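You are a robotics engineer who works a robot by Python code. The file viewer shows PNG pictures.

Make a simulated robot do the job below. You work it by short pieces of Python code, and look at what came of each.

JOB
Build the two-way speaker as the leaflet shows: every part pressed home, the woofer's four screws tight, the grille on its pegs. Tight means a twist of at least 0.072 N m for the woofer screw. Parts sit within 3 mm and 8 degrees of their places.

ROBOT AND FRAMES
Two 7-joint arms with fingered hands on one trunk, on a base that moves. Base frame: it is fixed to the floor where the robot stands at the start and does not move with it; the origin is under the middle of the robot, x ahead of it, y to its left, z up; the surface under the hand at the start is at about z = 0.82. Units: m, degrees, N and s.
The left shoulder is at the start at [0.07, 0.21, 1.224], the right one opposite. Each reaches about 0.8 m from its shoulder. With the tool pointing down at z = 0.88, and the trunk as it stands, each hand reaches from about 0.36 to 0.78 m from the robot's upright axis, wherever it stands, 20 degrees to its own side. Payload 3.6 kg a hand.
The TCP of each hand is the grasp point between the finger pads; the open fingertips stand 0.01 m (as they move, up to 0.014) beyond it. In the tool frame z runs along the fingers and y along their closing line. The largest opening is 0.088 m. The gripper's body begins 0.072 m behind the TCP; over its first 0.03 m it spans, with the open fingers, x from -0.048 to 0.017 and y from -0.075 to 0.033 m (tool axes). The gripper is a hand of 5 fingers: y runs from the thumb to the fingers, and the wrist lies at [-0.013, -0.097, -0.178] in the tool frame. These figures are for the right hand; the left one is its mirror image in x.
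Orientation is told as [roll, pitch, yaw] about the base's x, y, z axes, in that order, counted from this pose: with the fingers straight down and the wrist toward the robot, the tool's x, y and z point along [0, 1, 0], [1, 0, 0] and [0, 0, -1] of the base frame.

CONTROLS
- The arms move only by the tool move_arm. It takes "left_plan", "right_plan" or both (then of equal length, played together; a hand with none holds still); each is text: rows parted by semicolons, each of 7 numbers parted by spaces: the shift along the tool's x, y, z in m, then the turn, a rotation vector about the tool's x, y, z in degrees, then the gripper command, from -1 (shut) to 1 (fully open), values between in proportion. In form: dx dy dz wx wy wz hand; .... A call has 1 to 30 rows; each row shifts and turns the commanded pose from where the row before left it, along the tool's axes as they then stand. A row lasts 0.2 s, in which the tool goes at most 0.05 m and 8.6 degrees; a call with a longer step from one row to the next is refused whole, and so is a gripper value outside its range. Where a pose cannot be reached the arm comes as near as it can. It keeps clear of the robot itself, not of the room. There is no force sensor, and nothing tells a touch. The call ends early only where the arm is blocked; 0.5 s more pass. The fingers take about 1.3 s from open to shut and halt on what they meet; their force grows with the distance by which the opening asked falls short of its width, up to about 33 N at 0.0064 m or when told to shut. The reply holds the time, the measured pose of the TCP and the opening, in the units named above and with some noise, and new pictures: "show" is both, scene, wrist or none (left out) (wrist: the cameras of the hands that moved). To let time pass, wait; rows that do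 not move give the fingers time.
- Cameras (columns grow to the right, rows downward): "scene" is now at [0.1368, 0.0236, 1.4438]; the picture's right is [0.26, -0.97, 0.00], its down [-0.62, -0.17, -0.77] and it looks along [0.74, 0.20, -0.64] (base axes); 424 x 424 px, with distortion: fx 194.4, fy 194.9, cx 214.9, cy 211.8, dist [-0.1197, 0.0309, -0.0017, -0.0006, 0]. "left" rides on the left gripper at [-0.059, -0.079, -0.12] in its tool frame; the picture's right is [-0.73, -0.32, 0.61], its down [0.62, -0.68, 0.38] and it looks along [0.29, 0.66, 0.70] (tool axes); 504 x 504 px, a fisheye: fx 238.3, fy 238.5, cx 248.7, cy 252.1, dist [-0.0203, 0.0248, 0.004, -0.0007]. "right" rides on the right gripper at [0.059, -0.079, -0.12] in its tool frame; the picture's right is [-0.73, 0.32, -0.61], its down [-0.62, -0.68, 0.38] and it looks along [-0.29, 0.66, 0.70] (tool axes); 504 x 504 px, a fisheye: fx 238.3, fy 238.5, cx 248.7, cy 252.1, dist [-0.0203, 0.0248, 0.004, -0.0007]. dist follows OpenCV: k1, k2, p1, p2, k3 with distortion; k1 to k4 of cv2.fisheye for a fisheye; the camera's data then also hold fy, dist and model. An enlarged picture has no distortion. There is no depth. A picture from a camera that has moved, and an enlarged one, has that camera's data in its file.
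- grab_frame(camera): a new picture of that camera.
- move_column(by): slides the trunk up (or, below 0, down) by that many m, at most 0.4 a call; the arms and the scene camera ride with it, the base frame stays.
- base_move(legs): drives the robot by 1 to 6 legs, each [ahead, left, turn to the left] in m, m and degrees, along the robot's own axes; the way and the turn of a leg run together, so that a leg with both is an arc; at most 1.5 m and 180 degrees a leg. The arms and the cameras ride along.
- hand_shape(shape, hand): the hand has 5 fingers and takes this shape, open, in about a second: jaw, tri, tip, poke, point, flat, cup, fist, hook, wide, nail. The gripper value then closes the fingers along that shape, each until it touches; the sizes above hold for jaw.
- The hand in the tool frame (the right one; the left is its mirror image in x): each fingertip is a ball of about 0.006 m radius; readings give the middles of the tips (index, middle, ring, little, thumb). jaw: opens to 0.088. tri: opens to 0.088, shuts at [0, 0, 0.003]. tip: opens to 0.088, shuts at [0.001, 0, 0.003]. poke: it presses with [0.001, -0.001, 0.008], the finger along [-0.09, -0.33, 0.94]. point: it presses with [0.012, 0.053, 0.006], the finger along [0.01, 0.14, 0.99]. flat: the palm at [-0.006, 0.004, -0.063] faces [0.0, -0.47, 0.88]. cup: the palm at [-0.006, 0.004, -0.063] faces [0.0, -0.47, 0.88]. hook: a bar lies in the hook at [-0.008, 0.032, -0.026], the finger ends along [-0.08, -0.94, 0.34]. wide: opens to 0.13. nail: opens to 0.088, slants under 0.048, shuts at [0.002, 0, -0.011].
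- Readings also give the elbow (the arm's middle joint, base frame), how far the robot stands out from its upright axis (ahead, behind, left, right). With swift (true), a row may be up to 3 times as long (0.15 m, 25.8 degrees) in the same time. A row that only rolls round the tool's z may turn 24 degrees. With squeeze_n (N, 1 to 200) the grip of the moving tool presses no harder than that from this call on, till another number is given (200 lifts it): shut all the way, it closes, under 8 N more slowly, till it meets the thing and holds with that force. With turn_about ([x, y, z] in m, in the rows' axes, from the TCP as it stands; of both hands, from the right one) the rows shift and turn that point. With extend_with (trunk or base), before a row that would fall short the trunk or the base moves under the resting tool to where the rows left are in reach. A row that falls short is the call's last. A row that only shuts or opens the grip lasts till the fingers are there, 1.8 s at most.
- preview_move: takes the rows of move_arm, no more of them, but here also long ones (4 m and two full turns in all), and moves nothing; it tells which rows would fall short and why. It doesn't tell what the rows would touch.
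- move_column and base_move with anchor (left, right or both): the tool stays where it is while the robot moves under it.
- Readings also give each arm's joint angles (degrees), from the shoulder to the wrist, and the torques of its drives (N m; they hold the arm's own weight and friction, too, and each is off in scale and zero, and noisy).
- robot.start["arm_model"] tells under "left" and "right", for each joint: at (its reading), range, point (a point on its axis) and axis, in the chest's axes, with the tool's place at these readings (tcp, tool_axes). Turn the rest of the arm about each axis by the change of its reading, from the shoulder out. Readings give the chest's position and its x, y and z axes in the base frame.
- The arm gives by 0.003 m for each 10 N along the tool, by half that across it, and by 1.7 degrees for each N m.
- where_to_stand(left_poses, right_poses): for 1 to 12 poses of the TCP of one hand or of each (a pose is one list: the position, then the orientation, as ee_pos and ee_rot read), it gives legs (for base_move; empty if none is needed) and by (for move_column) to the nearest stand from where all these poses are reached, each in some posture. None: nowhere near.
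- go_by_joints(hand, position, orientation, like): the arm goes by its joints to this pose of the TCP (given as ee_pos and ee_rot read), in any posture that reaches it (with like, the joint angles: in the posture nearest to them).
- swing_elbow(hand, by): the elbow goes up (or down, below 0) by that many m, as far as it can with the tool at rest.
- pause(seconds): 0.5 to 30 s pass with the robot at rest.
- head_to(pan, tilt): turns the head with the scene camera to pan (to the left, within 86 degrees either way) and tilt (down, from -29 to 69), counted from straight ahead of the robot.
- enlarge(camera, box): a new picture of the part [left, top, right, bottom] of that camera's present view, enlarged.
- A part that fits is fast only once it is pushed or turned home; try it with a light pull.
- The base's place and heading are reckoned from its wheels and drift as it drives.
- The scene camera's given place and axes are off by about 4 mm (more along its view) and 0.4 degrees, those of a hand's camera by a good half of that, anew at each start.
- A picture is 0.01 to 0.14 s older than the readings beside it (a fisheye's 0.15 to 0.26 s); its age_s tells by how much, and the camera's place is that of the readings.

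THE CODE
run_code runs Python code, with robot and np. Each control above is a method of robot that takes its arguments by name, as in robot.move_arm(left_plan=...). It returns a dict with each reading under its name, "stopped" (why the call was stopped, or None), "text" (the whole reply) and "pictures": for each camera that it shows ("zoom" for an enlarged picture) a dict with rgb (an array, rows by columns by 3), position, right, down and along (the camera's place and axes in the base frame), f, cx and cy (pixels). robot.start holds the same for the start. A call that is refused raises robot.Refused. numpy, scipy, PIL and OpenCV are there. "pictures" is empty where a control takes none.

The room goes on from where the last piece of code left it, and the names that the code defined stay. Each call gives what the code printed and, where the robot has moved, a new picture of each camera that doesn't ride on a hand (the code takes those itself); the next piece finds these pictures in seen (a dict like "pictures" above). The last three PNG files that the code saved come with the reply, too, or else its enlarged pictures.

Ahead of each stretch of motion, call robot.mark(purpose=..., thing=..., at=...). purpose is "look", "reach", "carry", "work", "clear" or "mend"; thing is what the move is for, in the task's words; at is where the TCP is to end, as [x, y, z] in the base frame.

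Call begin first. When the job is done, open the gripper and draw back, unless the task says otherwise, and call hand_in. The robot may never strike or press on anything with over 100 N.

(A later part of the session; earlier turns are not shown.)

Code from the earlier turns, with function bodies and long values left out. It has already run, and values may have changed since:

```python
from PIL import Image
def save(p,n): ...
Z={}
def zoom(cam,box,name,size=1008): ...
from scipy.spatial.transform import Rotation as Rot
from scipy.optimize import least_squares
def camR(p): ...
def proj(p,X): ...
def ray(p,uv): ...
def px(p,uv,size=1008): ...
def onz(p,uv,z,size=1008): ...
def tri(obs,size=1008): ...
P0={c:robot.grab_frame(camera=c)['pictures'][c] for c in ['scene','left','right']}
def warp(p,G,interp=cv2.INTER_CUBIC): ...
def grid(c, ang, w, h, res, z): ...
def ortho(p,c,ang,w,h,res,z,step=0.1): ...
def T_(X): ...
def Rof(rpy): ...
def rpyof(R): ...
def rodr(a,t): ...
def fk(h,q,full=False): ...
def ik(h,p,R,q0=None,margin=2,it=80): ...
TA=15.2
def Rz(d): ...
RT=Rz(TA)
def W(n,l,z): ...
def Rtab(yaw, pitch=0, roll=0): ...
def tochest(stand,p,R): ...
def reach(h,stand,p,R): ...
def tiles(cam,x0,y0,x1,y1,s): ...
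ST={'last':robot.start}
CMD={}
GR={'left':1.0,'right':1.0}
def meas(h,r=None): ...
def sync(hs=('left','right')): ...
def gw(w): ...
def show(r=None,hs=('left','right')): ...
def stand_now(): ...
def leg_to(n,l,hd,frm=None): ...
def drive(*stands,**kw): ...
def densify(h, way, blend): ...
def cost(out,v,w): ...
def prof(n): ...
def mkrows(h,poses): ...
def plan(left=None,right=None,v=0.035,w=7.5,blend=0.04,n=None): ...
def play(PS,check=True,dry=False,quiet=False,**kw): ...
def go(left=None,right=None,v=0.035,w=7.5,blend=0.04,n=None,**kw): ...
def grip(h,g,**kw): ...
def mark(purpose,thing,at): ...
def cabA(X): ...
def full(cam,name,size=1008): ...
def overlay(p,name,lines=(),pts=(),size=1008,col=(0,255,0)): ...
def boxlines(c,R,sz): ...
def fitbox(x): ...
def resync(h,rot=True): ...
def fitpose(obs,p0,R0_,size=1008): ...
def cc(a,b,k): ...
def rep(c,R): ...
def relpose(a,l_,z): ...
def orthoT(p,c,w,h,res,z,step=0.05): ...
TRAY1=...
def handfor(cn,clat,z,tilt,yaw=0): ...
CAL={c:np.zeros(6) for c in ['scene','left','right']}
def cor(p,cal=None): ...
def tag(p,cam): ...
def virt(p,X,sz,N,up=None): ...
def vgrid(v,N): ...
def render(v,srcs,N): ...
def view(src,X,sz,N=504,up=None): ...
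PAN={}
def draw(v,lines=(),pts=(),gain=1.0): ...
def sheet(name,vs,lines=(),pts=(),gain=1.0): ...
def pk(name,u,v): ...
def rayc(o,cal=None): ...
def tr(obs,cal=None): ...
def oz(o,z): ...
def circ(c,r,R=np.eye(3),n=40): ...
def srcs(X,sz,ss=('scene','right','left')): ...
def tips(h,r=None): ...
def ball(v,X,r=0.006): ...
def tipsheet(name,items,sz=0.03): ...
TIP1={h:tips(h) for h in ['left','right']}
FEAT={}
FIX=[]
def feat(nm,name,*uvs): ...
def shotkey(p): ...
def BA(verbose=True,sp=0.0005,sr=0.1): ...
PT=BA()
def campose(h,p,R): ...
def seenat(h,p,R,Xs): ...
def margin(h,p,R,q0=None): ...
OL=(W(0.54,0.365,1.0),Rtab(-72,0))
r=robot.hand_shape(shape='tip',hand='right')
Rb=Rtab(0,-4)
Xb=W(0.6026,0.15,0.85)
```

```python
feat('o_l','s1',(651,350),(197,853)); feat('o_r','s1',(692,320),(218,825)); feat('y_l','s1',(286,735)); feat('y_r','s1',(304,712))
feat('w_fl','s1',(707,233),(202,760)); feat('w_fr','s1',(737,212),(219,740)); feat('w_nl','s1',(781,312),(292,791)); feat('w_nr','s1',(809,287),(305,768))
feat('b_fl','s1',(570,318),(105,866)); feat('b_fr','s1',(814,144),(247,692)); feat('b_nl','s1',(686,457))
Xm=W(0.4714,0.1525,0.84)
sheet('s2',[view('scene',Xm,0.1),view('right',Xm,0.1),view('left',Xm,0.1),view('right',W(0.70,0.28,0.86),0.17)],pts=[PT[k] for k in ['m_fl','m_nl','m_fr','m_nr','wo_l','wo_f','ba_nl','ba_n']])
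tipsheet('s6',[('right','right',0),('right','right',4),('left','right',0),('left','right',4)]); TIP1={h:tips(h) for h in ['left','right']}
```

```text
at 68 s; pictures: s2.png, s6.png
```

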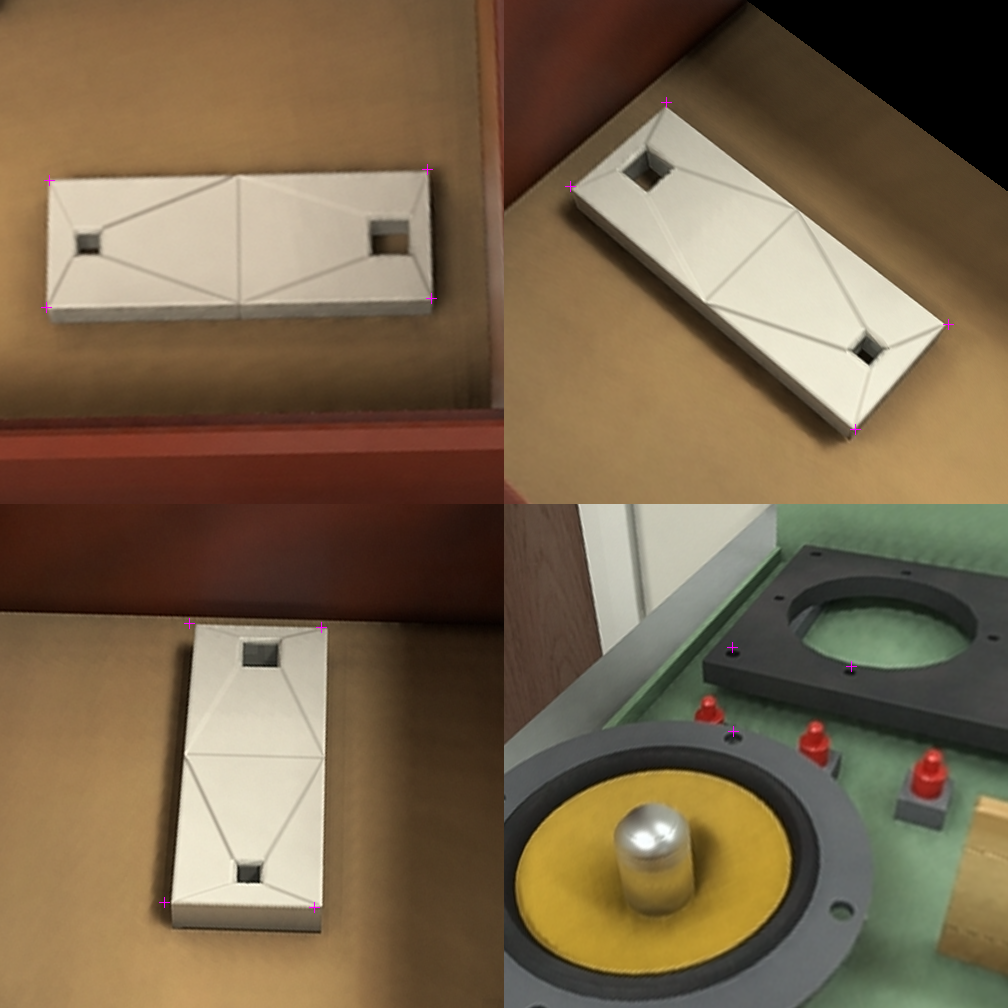

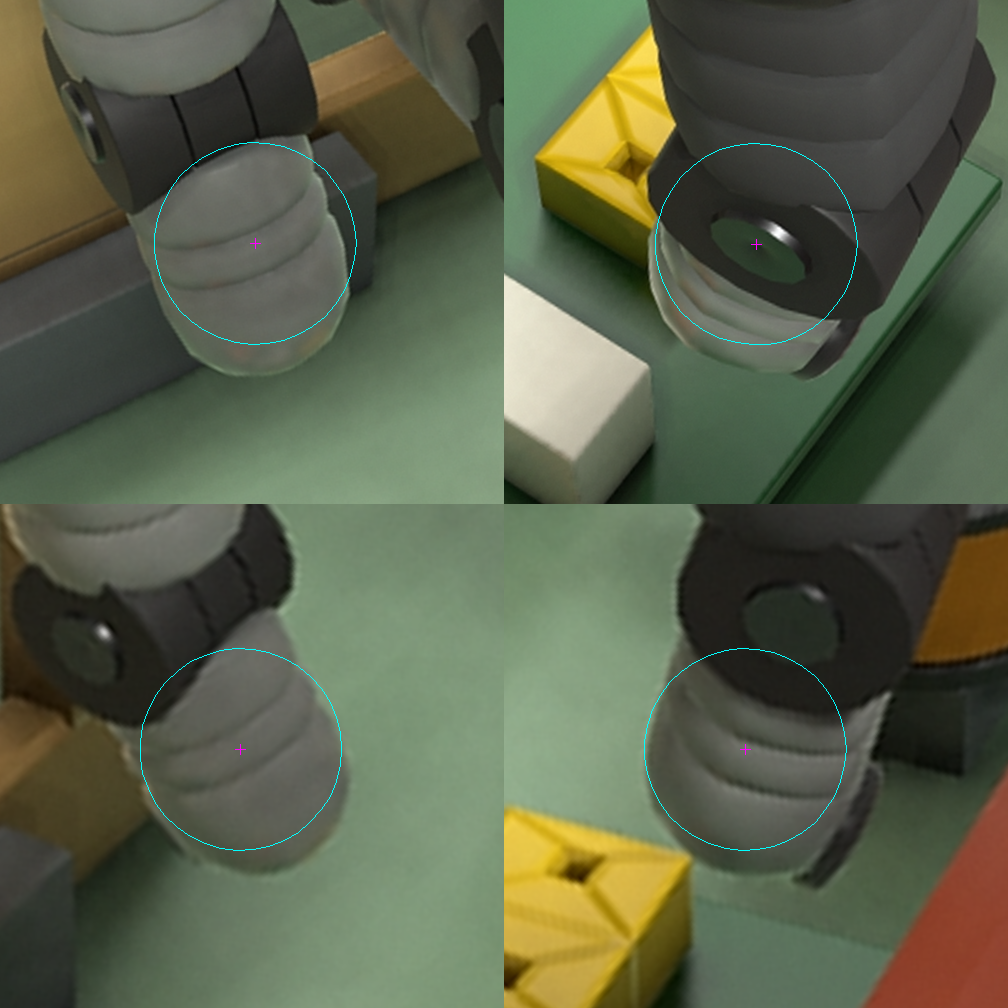

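```python
feat('m_fl','s2',(851,433),(172,903)); feat('m_nl','s2',(945,325),(322,906)); feat('m_fr','s2',(573,189),(195,625)); feat('m_nr','s2',(667,107),(327,629))
feat('m_h1','s2',(867,350),(249,872)); feat('m_h2','s2',(648,170),(261,654))
feat('wo_f','s2',(733,738)); feat('ba_nl','s2',(733,652)); feat('ba_n','s2',(850,670)); feat('ba_r','s2',(993,637)); feat('wo_r','s2',(842,910)); feat('wo_r','s5',(714,394))
for uv,i in [((250,262),0),((755,252),4),((247,758),0),((755,757),4)]: FIX.append((pk('s6',*uv),TIP1['right'][i],0.001))
PT=BA()
for k in ['b_fl','b_fr','b_nl','b_nr','w_fl','w_fr','w_nl','w_nr','o_l','o_r','y_l','y_r','m_fl','m_nl','m_fr','m_nr','m_h1','m_h2','c_fr']: print(k,T_(PT[k]),tr(FEAT[k])[1])
```

```text
scene [1.21 3.35 1.63] [-0.36  0.14 -0.2 ] sd [1.4 1.3 1.1] [0.13 0.13 0.14]
left [-1.59  0.08 -5.78] [0.06 0.06 0.04] sd [0.7 0.7 0.8] [0.11 0.12 0.1 ]
right [ 1.1   0.24 -0.54] [-0.13 -0.17 -0.03] sd [0.6 0.6 0.7] [0.13 0.11 0.1 ]
rms 0.74 bad [('w_fr', 'right', np.float64(2.7))]
shot rms mm,deg 0.21 0.038
b_fl [0.626  0.1916 0.8325] [0.3 0.3 1.  0.5 0.9]
b_fr [0.6264 0.1077 0.8332] [0.2 0.3 1.3 0.9 0.4 0.5]
b_nl [0.5787 0.1911 0.8325] [0.2 0.1 0.3]
b_nr [0.5787 0.1072 0.8334] [0.3 0.6 0.6]
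w_fl [0.6163 0.1545 0.8462] [0.4 0.6 1.2 0.7 0.5 1. ]
w_fr [0.6162 0.1448 0.8467] [0.4 1.2 1.5 1.1 0.5 1.2]
w_nl [0.5883 0.1545 0.8462] [0.3 0.3 1.2 0.2 0.5 1.1]
w_nr [0.5885 0.1448 0.8466] [0.4 0.5 1.  0.6 0.5 0.5]
o_l [0.6021 0.1825 0.8408] [0.1 0.4 1.2 0.6 0.1 0.7]
o_r [0.6022 0.1705 0.8408] [0.1 0.3 1.3 0.6 0.3 0.7]
y_l [0.6025 0.1285 0.8408] [0.1 0.2 1.4 0.9 0.5]
y_r [0.6026 0.1165 0.8408] [0.1 0.4 1.5 1.1 0.5]
m_fl [0.4848 0.1901 0.8385] [0.4 0.4 0.6 0.7 0.7]
m_nl [0.4567 0.1899 0.8391] [0.5 0.5 0.4 0.2 0.6]
m_fr [0.4854 0.1144 0.8393] [0.1 0.7 0.4 0.4]
m_nr [0.4575 0.1142 0.8393] [0.4 0.5 0.4 0.5]
m_h1 [0.4707 0.182  0.8386] [0.3 0.5 0.3 0.3 0.6]
m_h2 [0.4712 0.1224 0.839 ] [0.2 0.6 0.5 0.4]
c_fr [0.5466 0.0919 0.9191] [0.3 0.3 0.3]
at 68 s; pictures: none, as the robot has not moved
```

```python
resync('right',False)
Rb=Rtab(0.2,-2)
go(right=[(W(0.6023,0.1496,0.8440),Rb,gw(0.04))],v=0.015)
print(ST['last']['right_fingertips'],[T_(x) for x in tips('right')[[0,4]]])
Xb=W(0.6023,0.1496,0.845)
sheet('s1',[view('right',Xb,0.09),view('left',Xb,0.09)],pts=list(tips('right')[[0,4]]))
```

```text
right T [0.6008 0.1498 0.8435] err mm [-1.5  0.2 -0.5] deg [-0.4 -0.1  0.2] w 0.0402 q [  82    6 -118   84   44  -62  101] elb [ 0.44 -0.11  1.17]
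[[0.0004, 0.0267, 0.0031], [-0.007, -0.0033, -0.0386], [-0.0208, -0.0056, -0.046], [-0.0318, -0.0076, -0.0521], [0.0007, -0.0277, 0.0022]] [array([0.6274, 0.1504, 0.8395]), array([0.573 , 0.1503, 0.8422])]
at 70 s; pictures: scene, s1.png
```

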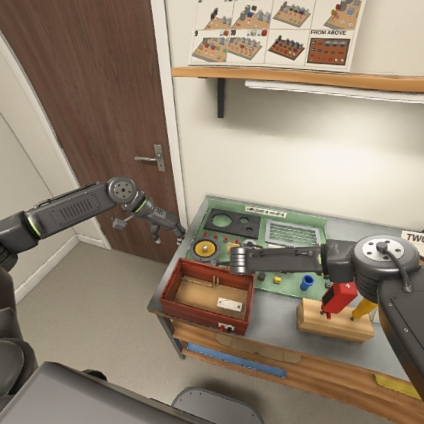

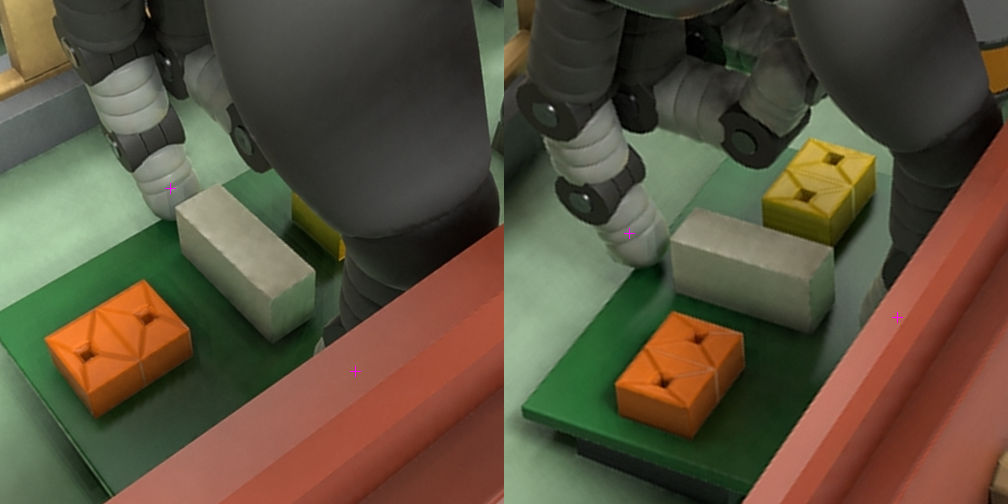

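```python
def nudge(h,dn=0,dl=0,dz=0,g=None,n=2,R=None,**kw):
    return go(**{h:[(CMD[h][0]+W(dn,dl,dz),R,g)]},n=n,**kw)
nudge('right',0.0018,-0.0003,0,g=gw(0.034),n=1,quiet=True)
grip('right',-1,squeeze_n=18)
print(ST['last']['right_fingertips'])
mark('carry','crossover board',W(0.471,0.1522,0.851))
nudge('right',0,0,0.03,n=5)
print(ST['last']['right_fingertips'])
Xb=meas('right')[0]
sheet('s1',[view('right',Xb,0.11),view('left',Xb,0.11)],pts=list(tips('right')[[0,4]]))
```

```text
right T [0.6033 0.1494 0.8444] err mm [-0.8  0.1  0.4] deg [-0.4 -0.2  0.3] w 0.0298 q [  82    6 -118   83   44  -62  101] elb [ 0.44 -0.11  1.17]
[[0.001, 0.0215, 0.0031], [-0.0068, -0.002, -0.0473], [-0.0204, -0.0052, -0.053], [-0.0308, -0.0042, -0.0582], [-0.0007, -0.0229, 0.0035]]
right T [0.6015 0.1495 0.8745] err mm [-2.6  0.2  0.5] deg [-0.3  0.1  0.2] w 0.0239 q [  85    8 -116   87   47  -64   99] elb [ 0.44 -0.12  1.19]
[[0.0031, 0.0167, 0.0035], [-0.0066, -0.0018, -0.049], [-0.0211, -0.0028, -0.0549], [-0.0311, -0.0038, -0.0582], [0.0011, -0.0177, 0.0023]]
at 73 s; pictures: scene, s1.png
```

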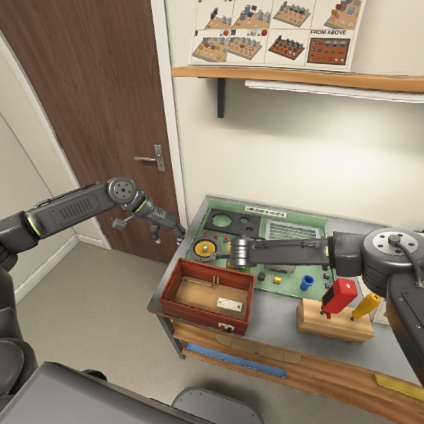

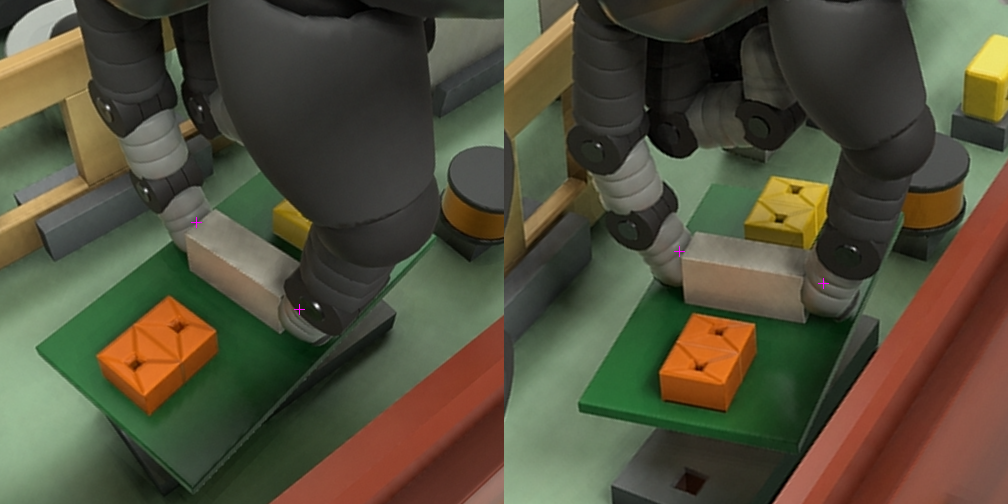

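```python
def pnp(obs,p0,R0_,wrot=None):
    def f(x):
        R=Rot.from_rotvec(x[3:]).as_matrix()@R0_; out=[]
        for o,pt in obs:
            c,d=rayc(o); v=x[:3]+R@np.array(pt,float)-c; out.append((v-d*(v@d))*1000)
        if wrot: out.append(np.degrees(x[3:])*wrot)
        return np.concatenate(out)
    s=least_squares(f,np.r_[p0,0,0,0],x_scale=[.001]*3+[.01]*3); R=Rot.from_rotvec(s.x[3:]).as_matrix()@R0_
    print('pose',T_(s.x[:3]),'rpy',Rot.from_matrix(RT.T@R).as_euler('xyz',degrees=True).round(2),'res',np.linalg.norm(s.fun[:3*len(obs)].reshape(-1,3),axis=1).round(2))
    return s.x[:3],R
BM=dict(fl=(0.024,0.042,0),fr=(0.024,-0.042,0),nl=(-0.024,0.042,0),nr=(-0.024,-0.042,0),wfl=(0.014,0.005,0.0135),wnl=(-0.014,0.005,0.0135),wfr=(0.014,-0.005,0.0135),wnr=(-0.014,-0.005,0.0135),ol=(0,0.033,0.008),orr=(0,0.021,0.008),yl=(0,-0.021,0.008),yr=(0,-0.033,0.008))
oR=[(pk('s1',*uv),BM[k]) for uv,k in [((37,349),'fl'),((192,491),'nl'),((137,366),'ol'),((179,326),'orr'),((188,231),'wfl'),((213,208),'wfr')]]
oL=[(pk('s1',*uv),BM[k]) for uv,k in [((579,402),'fl'),((799,438),'nl'),((710,185),'fr'),((705,360),'ol'),((717,331),'orr'),((785,218),'yl'),((796,190),'yr'),((683,256),'wfl'),((804,274),'wnl')]]
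p0=meas('right')[0]-[0,0,0.011]
pnp(oR,p0,RT); pnp(oL,p0,RT); cb,Rbd=pnp(oR+oL,p0,RT)
def inhand(h,c,R):
    p,Rh=meas(h); return Rh.T@(c-p),Rh.T@R
def handat(ih,c,R):
    Rh=R@ih[1].T; return c-Rh@ih[0],Rh
IH=inhand('right',cb,Rbd); print(IH[0])
Xm=(PT['m_fl']+PT['m_fr']+PT['m_nl']+PT['m_nr'])/4; dm=T_(PT['m_fl']+PT['m_nl']-PT['m_fr']-PT['m_nr']); yawC=np.degrees(np.arctan2(-dm[0],dm[1])); print(T_(Xm),yawC)
hp,hR=handat(IH,Xm+[0,0,0.002],Rz(TA+yawC)); print(T_(hp),rpyof(RT.T@hR))
```

```text
pose [0.6    0.1513 0.8627] rpy [ 0.33  2.89 10.27] res [0.13 0.22 0.3  0.17 0.87 0.64]
pose [0.6002 0.1518 0.8626] rpy [2.76 3.83 9.72] res [0.32 0.7  0.75 0.99 0.89 1.13 0.18 0.46 0.3 ]
pose [0.6002 0.1515 0.8623] rpy [ 2.3   3.9  10.11] res [0.72 0.66 1.1  0.36 0.85 0.63 0.78 1.28 0.64 1.   1.04 1.09 0.15 0.13 0.46]
[ 0.002  -0.0009  0.0123]
[0.4711 0.1521 0.8391] 0.5016793318777312
[0.4713 0.1505 0.8534] [-1.915  -2.1353 -9.13  ]
at 73 s; pictures: none, as the robot has not moved
```

```python
OFF={'left':np.zeros(3),'right':np.zeros(3)}
resync('right',False)
p0=CMD['right'][0]
go(right=[(np.r_[p0[:2],0.975],),(hp+[0,0,0.12],hR),(hp+[0,0,0.022],hR)],v=0.03,blend=0.03)
print(ST['last']['right_fingertips'])
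Xb=meas('right')[0]-[0,0,0.012]
pc=meas('right')[0]+meas('right')[1]@IH[0]; Rc_=meas('right')[1]@IH[1]
sheet('s1',[view('right',Xb,0.11),view('left',Xb,0.11),view('scene',Xb+[0,0,0.02],0.2),view('left',Xb+[0,0,0.04],0.22)],pts=[pc+Rc_@np.array(v) for v in BM.values()]+[PT['m_fl'],PT['m_nl']])
```

```text
right T [0.4713 0.1505 0.8751] err mm [ 0.  -0.  -0.3] deg [-0.4  0.1 -0.1] w 0.0239 q [  94   -4 -128  110   50  -81  138] elb [ 0.44 -0.05  1.23]
[[0.0036, 0.0172, 0.0029], [-0.0066, -0.0018, -0.049], [-0.0211, -0.0028, -0.0549], [-0.0311, -0.0038, -0.0582], [0.0048, -0.0175, 0.0019]]
at 76 s; pictures: scene, s1.png
```

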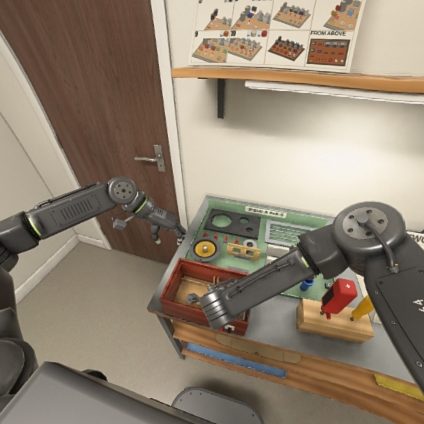

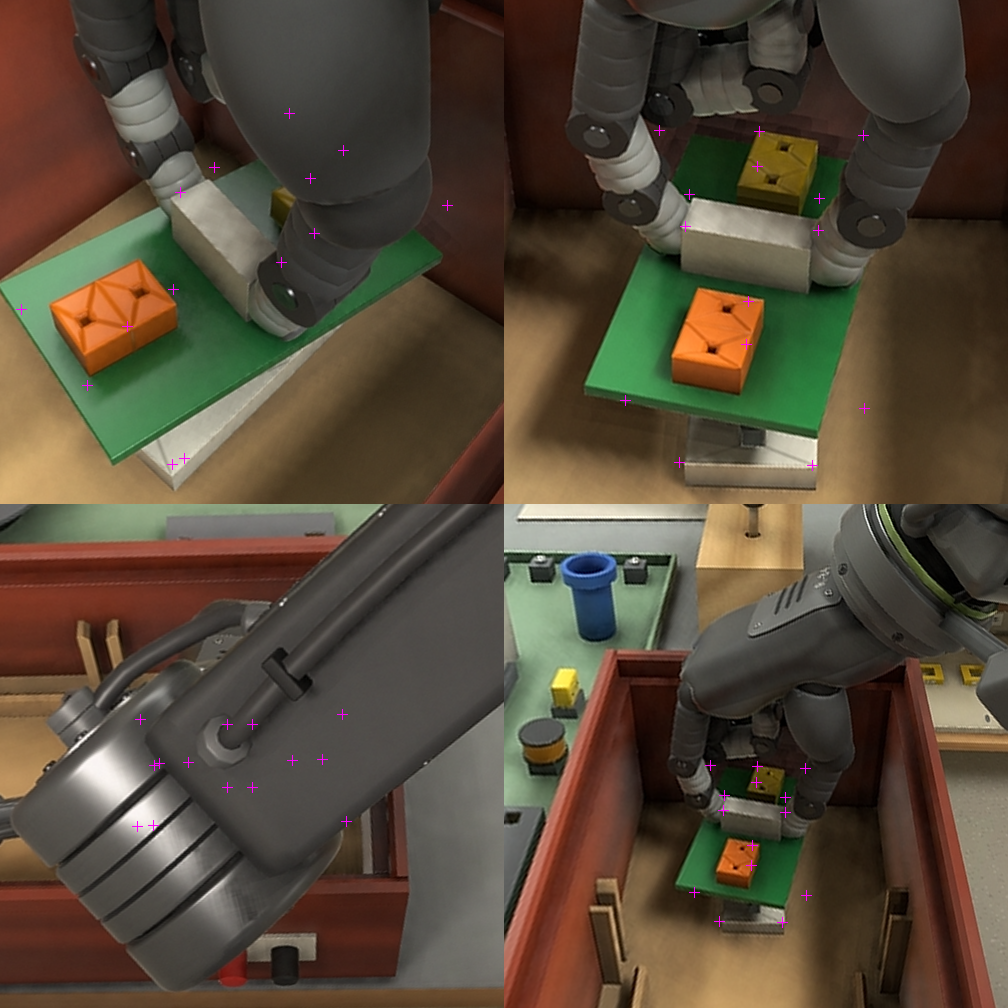

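```python
oR=[(pk('s1',*uv),BM[k]) for uv,k in [((0,282),'fl'),((113,459),'nl'),((442,255),'nr'),((88,319),'ol'),((139,293),'orr'),((171,204),'wfl'),((205,180),'wfr')]]
oL=[(pk('s1',*uv),BM[k]) for uv,k in [((585,385),'fl'),((817,424),'nl'),((690,138),'fr'),((712,349),'ol'),((727,309),'orr'),((773,179),'yl'),((784,148),'yr'),((684,231),'wfl'),((810,248),'wnl')]]
p0=meas('right')[0]-[0,0,0.011]
pnp(oR,p0,RT); pnp(oL,p0,RT); cb,Rbd=pnp(oR+oL,p0,RT)
IH=inhand('right',cb,Rbd); print(IH[0])
print('mount nl',T_(tr([pk('s1',173,476),pk('s1',816,465)])[0]),T_(oz(pk('s1',685,462),0.839)),T_(oz(pk('s1',816,465),0.839)),T_(oz(pk('s1',173,476),0.839)))
hp,hR=handat(IH,Xm+[0,0,0.002],Rz(TA+yawC)); print(T_(hp),rpyof(RT.T@hR))
pc,Rc_=cb,Rbd
sheet('s1',[view('right',Xb,0.11),view('left',Xb,0.11)],pts=[pc+Rc_@np.array(v) for v in BM.values()]+[PT['m_fl'],PT['m_nl']])
```

```text
pose [0.4734 0.1562 0.8592] rpy [  0.64  -1.72 -11.06] res [0.7  0.28 0.46 0.45 0.25 1.13 0.8 ]
pose [0.4719 0.1526 0.8598] rpy [  1.77   0.06 -10.34] res [0.55 0.71 0.61 0.31 0.34 0.61 0.28 1.05 0.12]
pose [0.4714 0.1573 0.8632] rpy [  2.5   -0.21 -10.12] res [0.76 0.32 1.31 0.78 1.35 2.44 1.79 1.16 1.93 0.75 0.59 0.47 1.21 0.89 0.64 0.79]
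[ 0.0072 -0.0014  0.0116]
mount nl [0.4553 0.1913 0.84  ] [0.4837 0.1903 0.839 ] [0.456  0.1897 0.839 ] [0.4548 0.1916 0.839 ]
[0.4723 0.146  0.8532] [-4.8012 -1.851   1.5036]
at 76 s; pictures: s1.png
```

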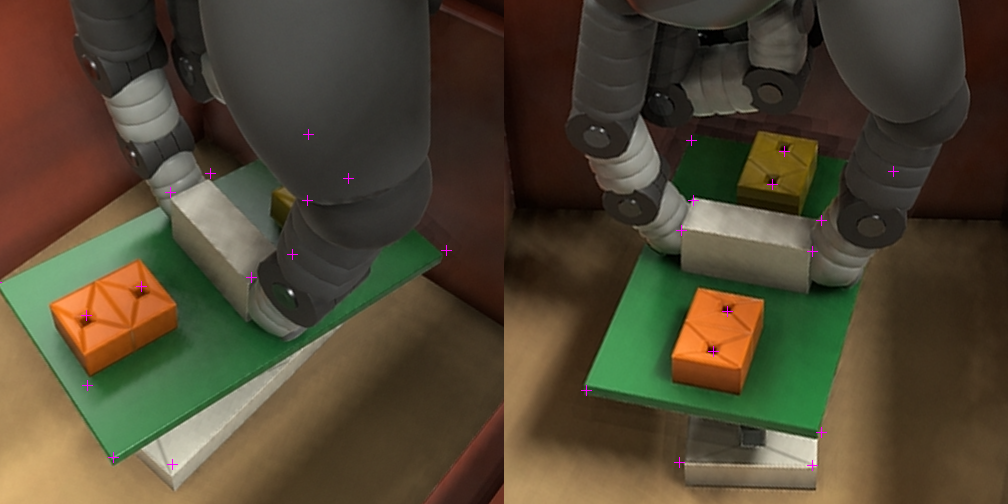

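```python
vR=view('right',cb,0.115,1008); vL=view('left',cb,0.115,1008)
sheet('s1',[vR]); sheet('s2',[vL])
for a,b in [(0,0),(1,1),(3,3),(4,4),(5,7)]:
    X,e=tr([oR[a][0],oL[b][0]]); print(oR[a][1],T_(X),e)
print(vR['position'],meas('right')[0]+meas('right')[1]@[0.059,-0.079,-0.12])
```

```text
(0.024, 0.042, 0) [0.5026 0.1933 0.865 ] [0.5 0.5]
(-0.024, 0.042, 0) [0.4554 0.2026 0.8662] [1.1 1.1]
(0, 0.033, 0.008) [0.4771 0.1891 0.8722] [0.7 0.7]
(0, 0.021, 0.008) [0.4747 0.1784 0.8726] [0.9 0.9]
(0.014, 0.005, 0.0135) [0.4849 0.16   0.8763] [1. 1.]
[0.3245 0.3258 0.9879] [0.3259 0.3235 0.9897]
at 76 s; pictures: s1.png, s2.png
```

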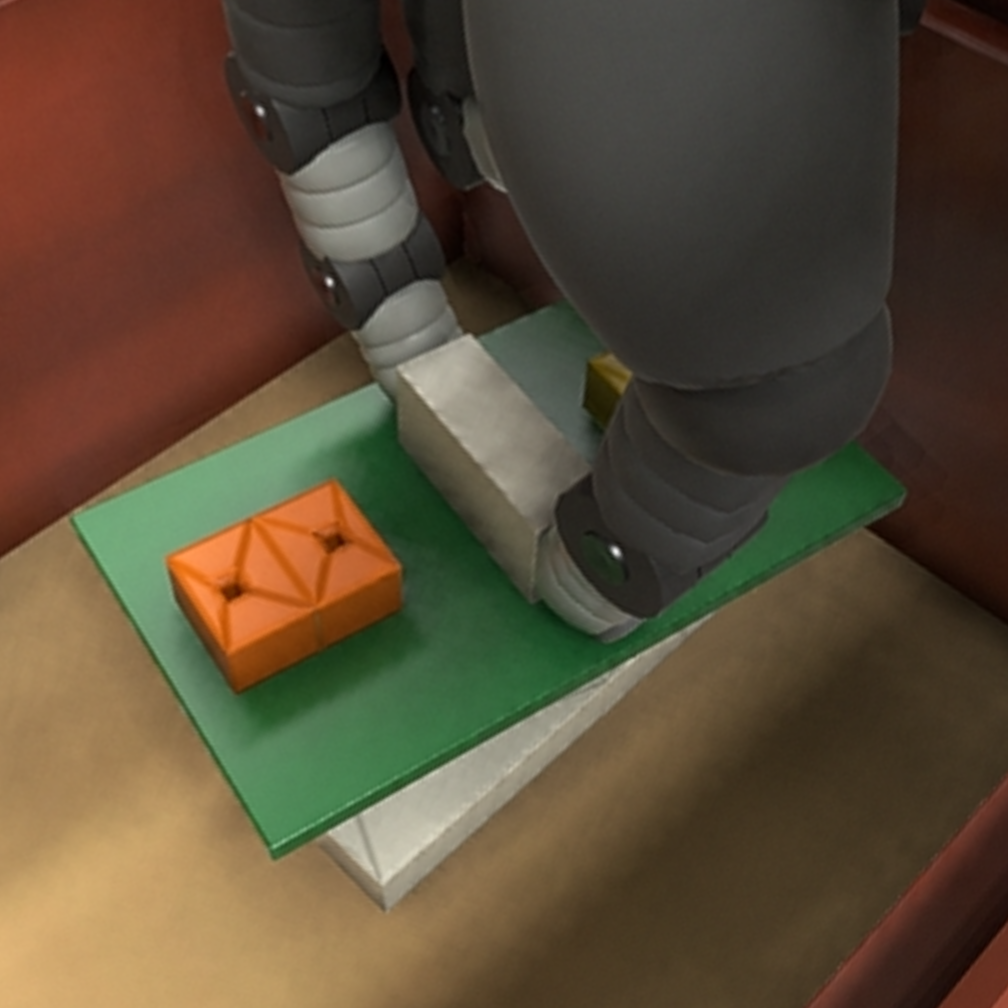

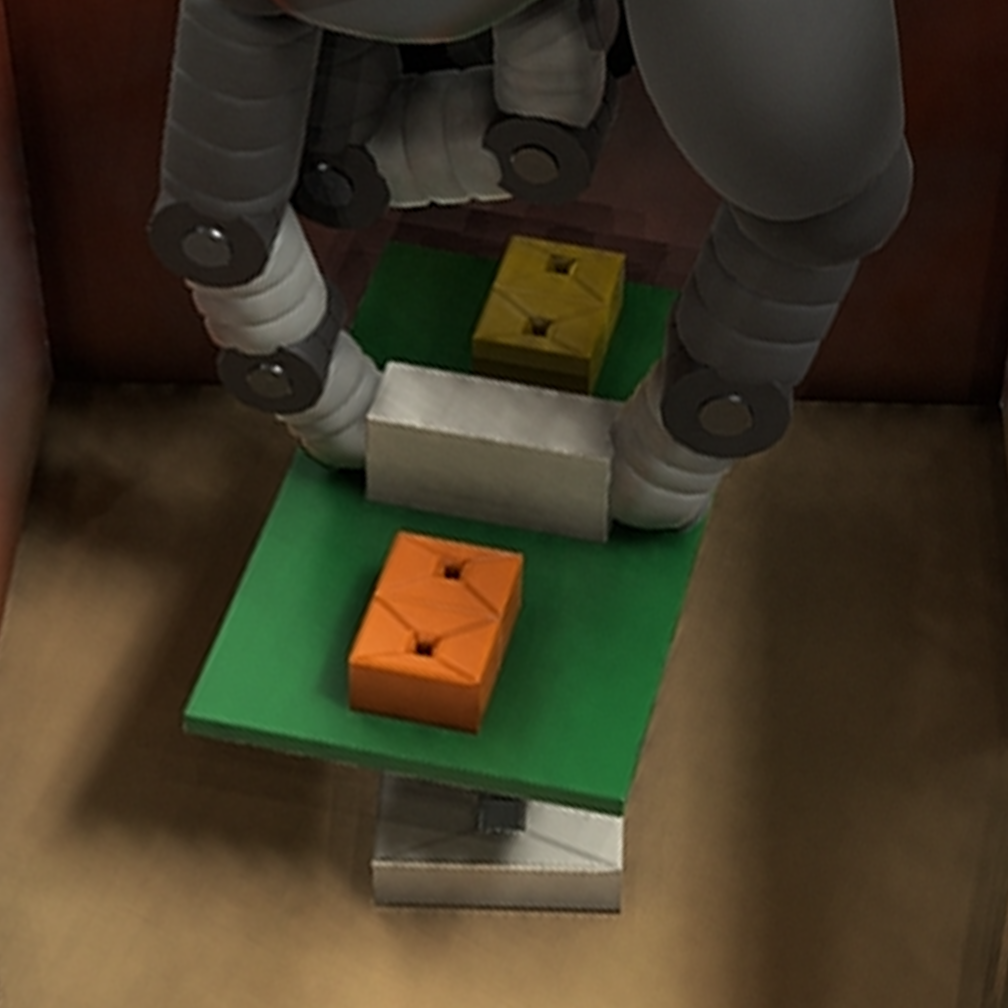

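```python
MNT={}
for h in ['left','right']:
    p,R=meas(h,robot.start); MNT[h]=(R.T@(P0[h]['position']-p),R.T@camR(P0[h]).T)
print(MNT)
def handfrom(v):
    h=v['cam']; R=v['Rm'].T@MNT[h][1].T; return v['position']-R@MNT[h][0],R
def handnow(h): return handfrom(tag(robot.grab_frame(camera=h)['pictures'][h],h))
def perr(h):
    p,R=handnow(h); print(h,'now',T_(p),'err',((p-CMD[h][0])@RT*1000).round(1),(np.degrees(Rot.from_matrix(R@CMD[h][1].T).as_rotvec())@RT).round(2))
print(T_(handfrom(oR[0][0][0])[0]),T_(handfrom(vR)[0])); perr('right'); perr('left')
oR=[(pk('s1',*uv),BM[k]) for uv,k in [((70,516),'fl'),((272,848),'nl'),((905,490),'nr'),((232,589),'ol'),((333,539),'orr'),((397,366),'wfl'),((469,334),'wfr')]]
oL=[(pk('s2',*uv),BM[k]) for uv,k in [((184,715),'fl'),((624,800),'nl'),((385,242),'fr'),((424,647),'ol'),((453,570),'orr'),((539,325),'yl'),((562,264),'yr'),((367,417),'wfl'),((385,362),'wfr'),((609,458),'wnl')]]
pnp(oR,p0,RT); pnp(oL,p0,RT); cb,Rbd=pnp(oR+oL,p0,RT)
print(T_(oz(pk('s2',373,861),0.839)),T_(oz(pk('s2',622,868),0.839)),T_(oz(pk('s1',381,879),0.839)))
```

```text
{'left': (array([-0.0599, -0.0786, -0.1203]), array([[-0.7268,  0.6231,  0.289 ],
       [-0.3221, -0.6808,  0.6578],
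       [ 0.6066,  0.385 ,  0.6955]])), 'right': (array([ 0.0585, -0.0795, -0.1204]), array([[-0.727 , -0.6224, -0.2899],
       [ 0.3198, -0.6807,  0.6591],
       [-0.6076,  0.3865,  0.6939]]))}
[0.4708 0.1536 0.8726] [0.4708 0.1536 0.8726]
right now [0.4708 0.1536 0.8726] err [-0.5  3.1 -2.8] [-0.35  0.32  0.  ]
left now [0.5401 0.3643 0.9997] err [ 0.1 -0.7 -0.3] [-0.08  0.05  0.1 ]
pose [0.4726 0.1569 0.8608] rpy [  1.7   -1.15 -10.53] res [0.24 0.11 0.19 0.09 0.14 0.29 0.24]
pose [0.4719 0.1548 0.8621] rpy [  1.41  -0.61 -10.44] res [0.3  0.09 0.28 0.06 0.19 0.36 0.29 0.31 0.46 0.11]
pose [0.4716 0.1573 0.8636] rpy [  1.88  -1.06 -10.25] res [0.72 0.19 1.4  0.88 0.97 1.37 1.57 0.89 1.   0.5  0.63 0.59 0.97 0.84 0.34 0.49 0.79]
[0.4838 0.1905 0.839 ] [0.4559 0.19   0.839 ] [0.4557 0.1915 0.839 ]
at 76 s; pictures: none, as the robot has not moved
```

```python
for i in range(2):
    r=robot.pause(seconds=0.5); ST['last']=r; show(); perr('right'); perr('left'); print(r['right_fingertips'][0],r['right_fingertips'][4],r['chest position'],r['right_joint angles'],r['right_joint torques'])
```

```text
left T [0.5392 0.3636 0.9984] err mm [-0.8 -1.4 -1.6] deg [-0.3 -0.1  0.1] w 0.05 q [ 65  70 -68 105 107 -62 -45] elb [0.26 0.59 1.18]
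right T [0.4713 0.1506 0.8752] err mm [-0.   0.1 -0.2] deg [-0.3  0.1  0. ] w 0.0239 q [  94   -4 -128  110   50  -81  138] elb [ 0.44 -0.05  1.23]
right now [0.4707 0.1536 0.8726] err [-0.6  3.1 -2.8] [-0.31  0.32  0.02]
left now [0.5401 0.3643 0.9996] err [ 0.1 -0.7 -0.4] [-0.09  0.08  0.1 ]
[0.0036, 0.0172, 0.0029] [0.0041, -0.0169, 0.0018] [0.0398, 0.1201, 1.2262] [94.1, -4.4, -128.0, 109.7, 49.6, -81.0, 137.6] [12.01, 0.93, 4.18, -0.42, -0.36, -0.39, -0.04]
left T [0.5392 0.3636 0.9985] err mm [-0.8 -1.4 -1.5] deg [-0.3 -0.1  0.1] w 0.05 q [ 65  70 -68 105 107 -62 -45] elb [0.26 0.59 1.18]
right T [0.4714 0.1506 0.8752] err mm [ 0.1  0.1 -0.2] deg [-0.3  0.1  0. ] w 0.0239 q [  94   -4 -128  110   50  -81  138] elb [ 0.44 -0.05  1.23]
right now [0.4708 0.1536 0.8728] err [-0.5  3.1 -2.6] [-0.31  0.31  0.02]
left now [0.5401 0.3643 0.9997] err [ 0.1 -0.7 -0.3] [-0.09  0.07  0.1 ]
[0.0036, 0.0172, 0.0029] [0.0041, -0.0169, 0.0018] [0.0398, 0.1201, 1.2262] [94.1, -4.4, -128.0, 109.7, 49.6, -81.0, 137.6] [11.27, 0.33, 4.2, -0.23, -0.32, -0.44, -0.04]
at 77 s; pictures: scene
```

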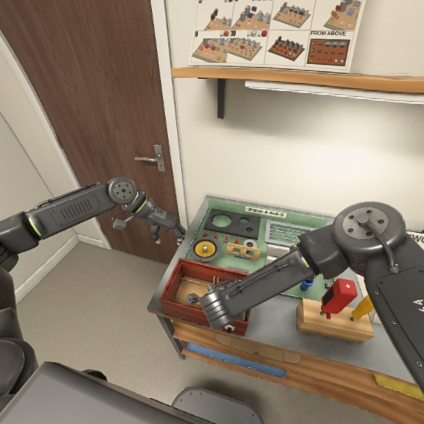

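```python
seenk={}
for k in FEAT:
    for o in FEAT[k]:
        if o[0]['cam']!='scene': seenk[shotkey(o[0])]=o[0]
for k,v in seenk.items(): print(k[0],T_(handfrom(v)[0]),rpyof(RT.T@handfrom(v)[1]).round(2))
print(T_(handfrom(tag(dict(Z['a4']),'left'))[0]), T_(handfrom(tag(dict(Z['b1']),'left'))[0]))
r=ST['last']
for h in ['left','right']:
    pp,RR=fk(h,np.array(r[h+'_joint angles'])); Ch=np.array(r['chest axes']).T; print(h,'fk',T_(np.array(r['chest position'])+Ch@pp),'read',T_(meas(h)[0]),'cam',T_(handnow(h)[0]))
```

```text
right [ 0.532  -0.1656  1.1378] [  0.1  -14.64  25.21]
left [0.7015 0.0526 1.0322] [  0.12 -16.04 -81.41]
right [0.6031 0.1507 0.8845] [-0.32  4.3  -0.16]
left [0.5401 0.3642 0.9997] [ -0.09  -0.06 -71.9 ]
left [0.5304 0.2419 0.9895] [  0.3   -5.26 -89.95]
right [ 0.5298 -0.1657  1.1391] [ -0.07 -14.82  25.2 ]
[ 0.662  -0.2188  1.141 ] [0.5304 0.2419 0.9894]
left fk [0.5367 0.3629 1.001 ] read [0.5392 0.3636 0.9985] cam [0.5401 0.3643 0.9997]
right fk [0.4693 0.1498 0.8751] read [0.4714 0.1506 0.8752] cam [0.4708 0.1536 0.8728]
at 77 s; pictures: none, as the robot has not moved
```

```python
def objmove(h,c,R,c2,R2):
    pc,_=handnow(h); D=R2@R.T
    return (c2+D@(pc-c)+(CMD[h][0]-pc), D@CMD[h][1])
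RC=Rz(TA+yawC)
cb=W(0.4718,0.1566,0.8628)
t=objmove('right',cb,Rbd,Xm+W(0,0.0005,0.0135),RC)
go(right=[t],v=0.01,w=3.5)
print(ST['last']['right_fingertips']); perr('right')
cb=Xm+W(0,0.0005,0.0135); Rbd=RC
def boardsheet(cb,Rbd):
    pts=[cb+Rbd@np.array(v) for v in BM.values()]+[PT['m_fl'],PT['m_nl']]
    sheet('s1',[view('right',cb,0.115,1008)],pts=pts); sheet('s2',[view('left',cb,0.115,1008)],pts=pts)
boardsheet(cb,Rbd)
```

```text
right T [0.4715 0.1474 0.8642] err mm [ 0.1  0.7 -1.1] deg [-0.2 -0.1 -0.2] w 0.0244 q [  92   -1 -129  111   43  -77  129] elb [ 0.44 -0.07  1.22]
[[0.0052, 0.0169, 0.003], [-0.0066, -0.0018, -0.049], [-0.0211, -0.0028, -0.0549], [-0.0311, -0.0038, -0.0582], [0.0041, -0.0169, 0.0018]]
right now [0.4723 0.148  0.8636] err [ 1.   1.2 -1.6] [-0.23  0.06 -0.22]
at 79 s; pictures: scene, s1.png, s2.png
```

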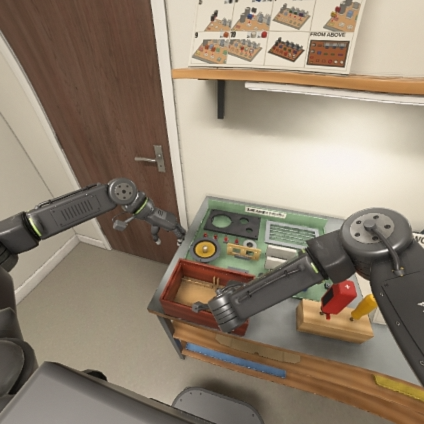

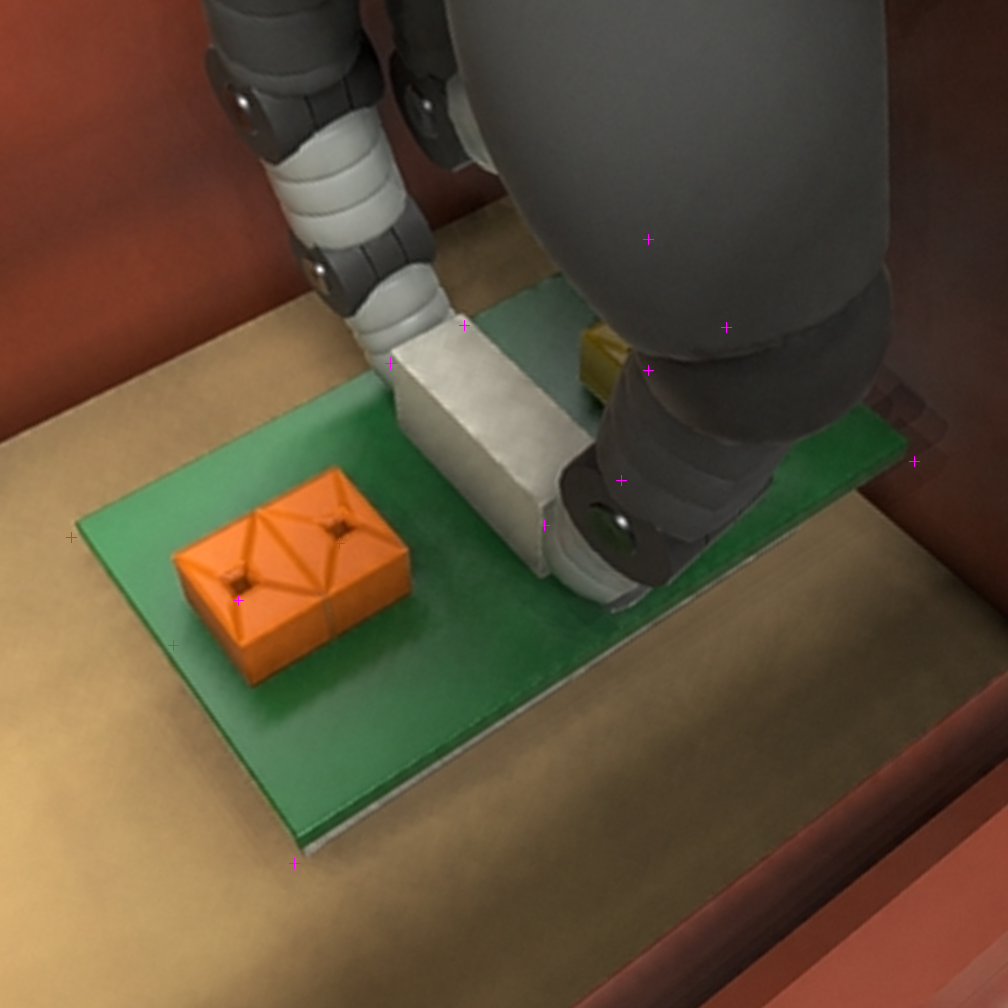

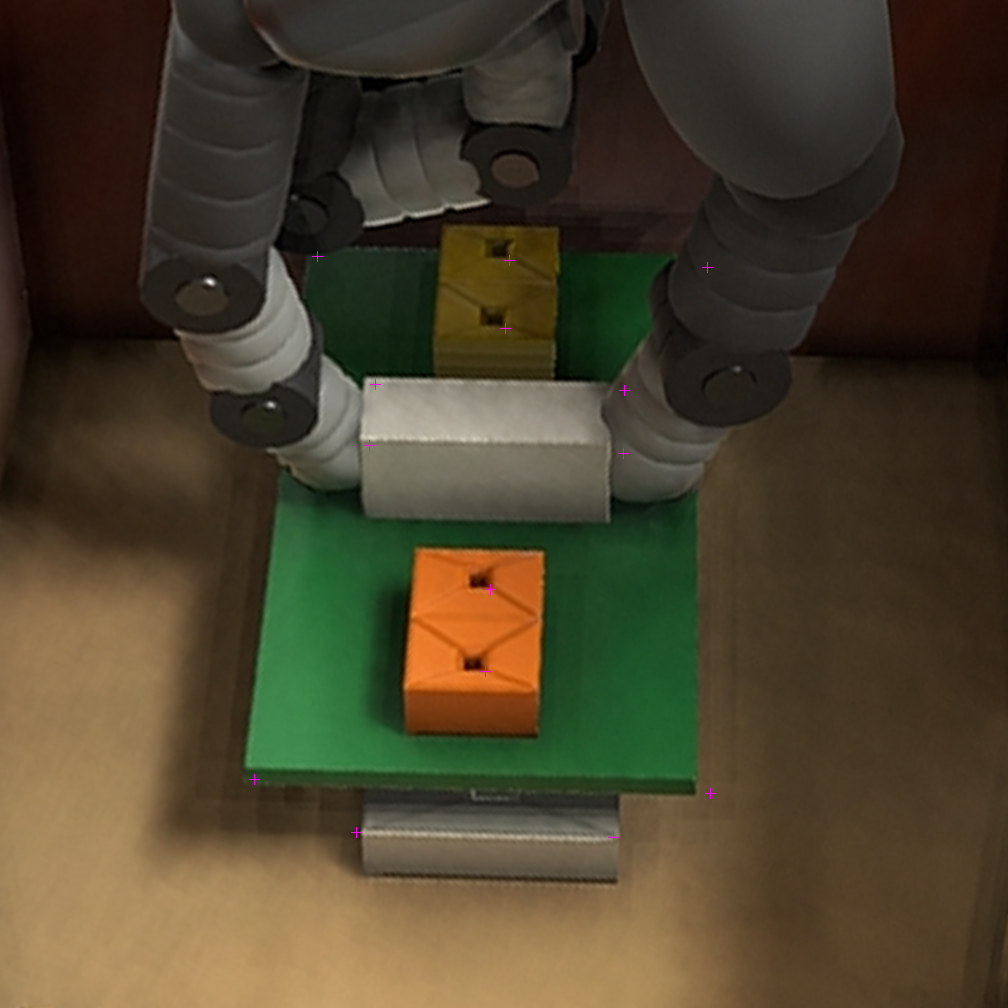

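```python
oR=[(pk('s1',*uv),BM[k]) for uv,k in [((76,524),'fl'),((298,840),'nl'),((907,440),'nr'),((240,582),'ol'),((339,526),'orr'),((390,353),'wfl'),((460,314),'wfr')]]
oL=[(pk('s2',*uv),BM[k]) for uv,k in [((246,768),'fl'),((696,777),'nl'),((310,250),'fr'),((473,663),'ol'),((480,581),'orr'),((493,316),'yl'),((499,248),'yr'),((361,439),'wfl'),((364,377),'wfr'),((610,443),'wnl')]]
pnp(oR,cb,RT); pnp(oL,cb,RT); cb,Rbd=pnp(oR+oL,cb,RT)
print(T_(oz(pk('s2',362,832),0.839)),T_(oz(pk('s2',619,837),0.839)),'bottom corner by right',T_(oz(pk('s1',307,855),0.8303)),'by left',T_(oz(pk('s2',617,881),0.8303)))
```

```text
pose [0.4736 0.1511 0.8518] rpy [-0.42  0.82  0.76] res [0.21 0.12 0.2  0.12 0.12 0.39 0.17]
pose [0.4725 0.1484 0.8501] rpy [-0.91  1.09  0.5 ] res [0.29 0.16 0.27 0.18 0.27 0.29 0.27 0.27 0.1  0.13]
pose [0.4724 0.1517 0.8532] rpy [-0.2   1.07  0.6 ] res [0.32 0.35 0.92 0.18 0.2  0.4  0.4  0.41 0.42 0.35 0.19 0.33 0.22 0.31 0.53 0.23 0.25]
[0.4841 0.1904 0.839 ] [0.4561 0.1897 0.839 ] bottom corner by right [0.4569 0.1897 0.8303] by left [0.4561 0.1889 0.8303]
at 79 s; pictures: none, as the robot has not moved
```

```python
mark('work','crossover board',W(0.4705,0.1475,0.852))
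t=objmove('right',cb,Rbd,W(0.4707,0.152,0.851),RC)
go(right=[t,(t[0]+[0,0,-0.0085],t[1])],v=0.004,blend=0.001)
print(ST['last']['right_fingertips'],ST['last']['right_joint torques']); perr('right')
cb=W(0.4707,0.152,0.8425); Rbd=RC
boardsheet(cb,Rbd)
```

```text
right T [0.4713 0.147  0.8586] err mm [ 1.8 -0.1  4.1] deg [ 0.1 -0.5 -0.1] w 0.022 q [  91   -2 -130  111   41  -78  130] elb [ 0.45 -0.08  1.22]
[[0.0, 0.0157, 0.0025], [-0.0066, -0.0018, -0.049], [-0.0211, -0.0028, -0.0549], [-0.0311, -0.0038, -0.0582], [0.0068, -0.0165, 0.0026]] [6.45, 1.08, -0.09, 0.69, 0.97, 0.48, -0.23]
right now [0.4704 0.1488 0.8588] err [0.9 1.8 4.3] [ 0.08 -0.11 -0.08]
at 80 s; pictures: scene, s1.png, s2.png
```

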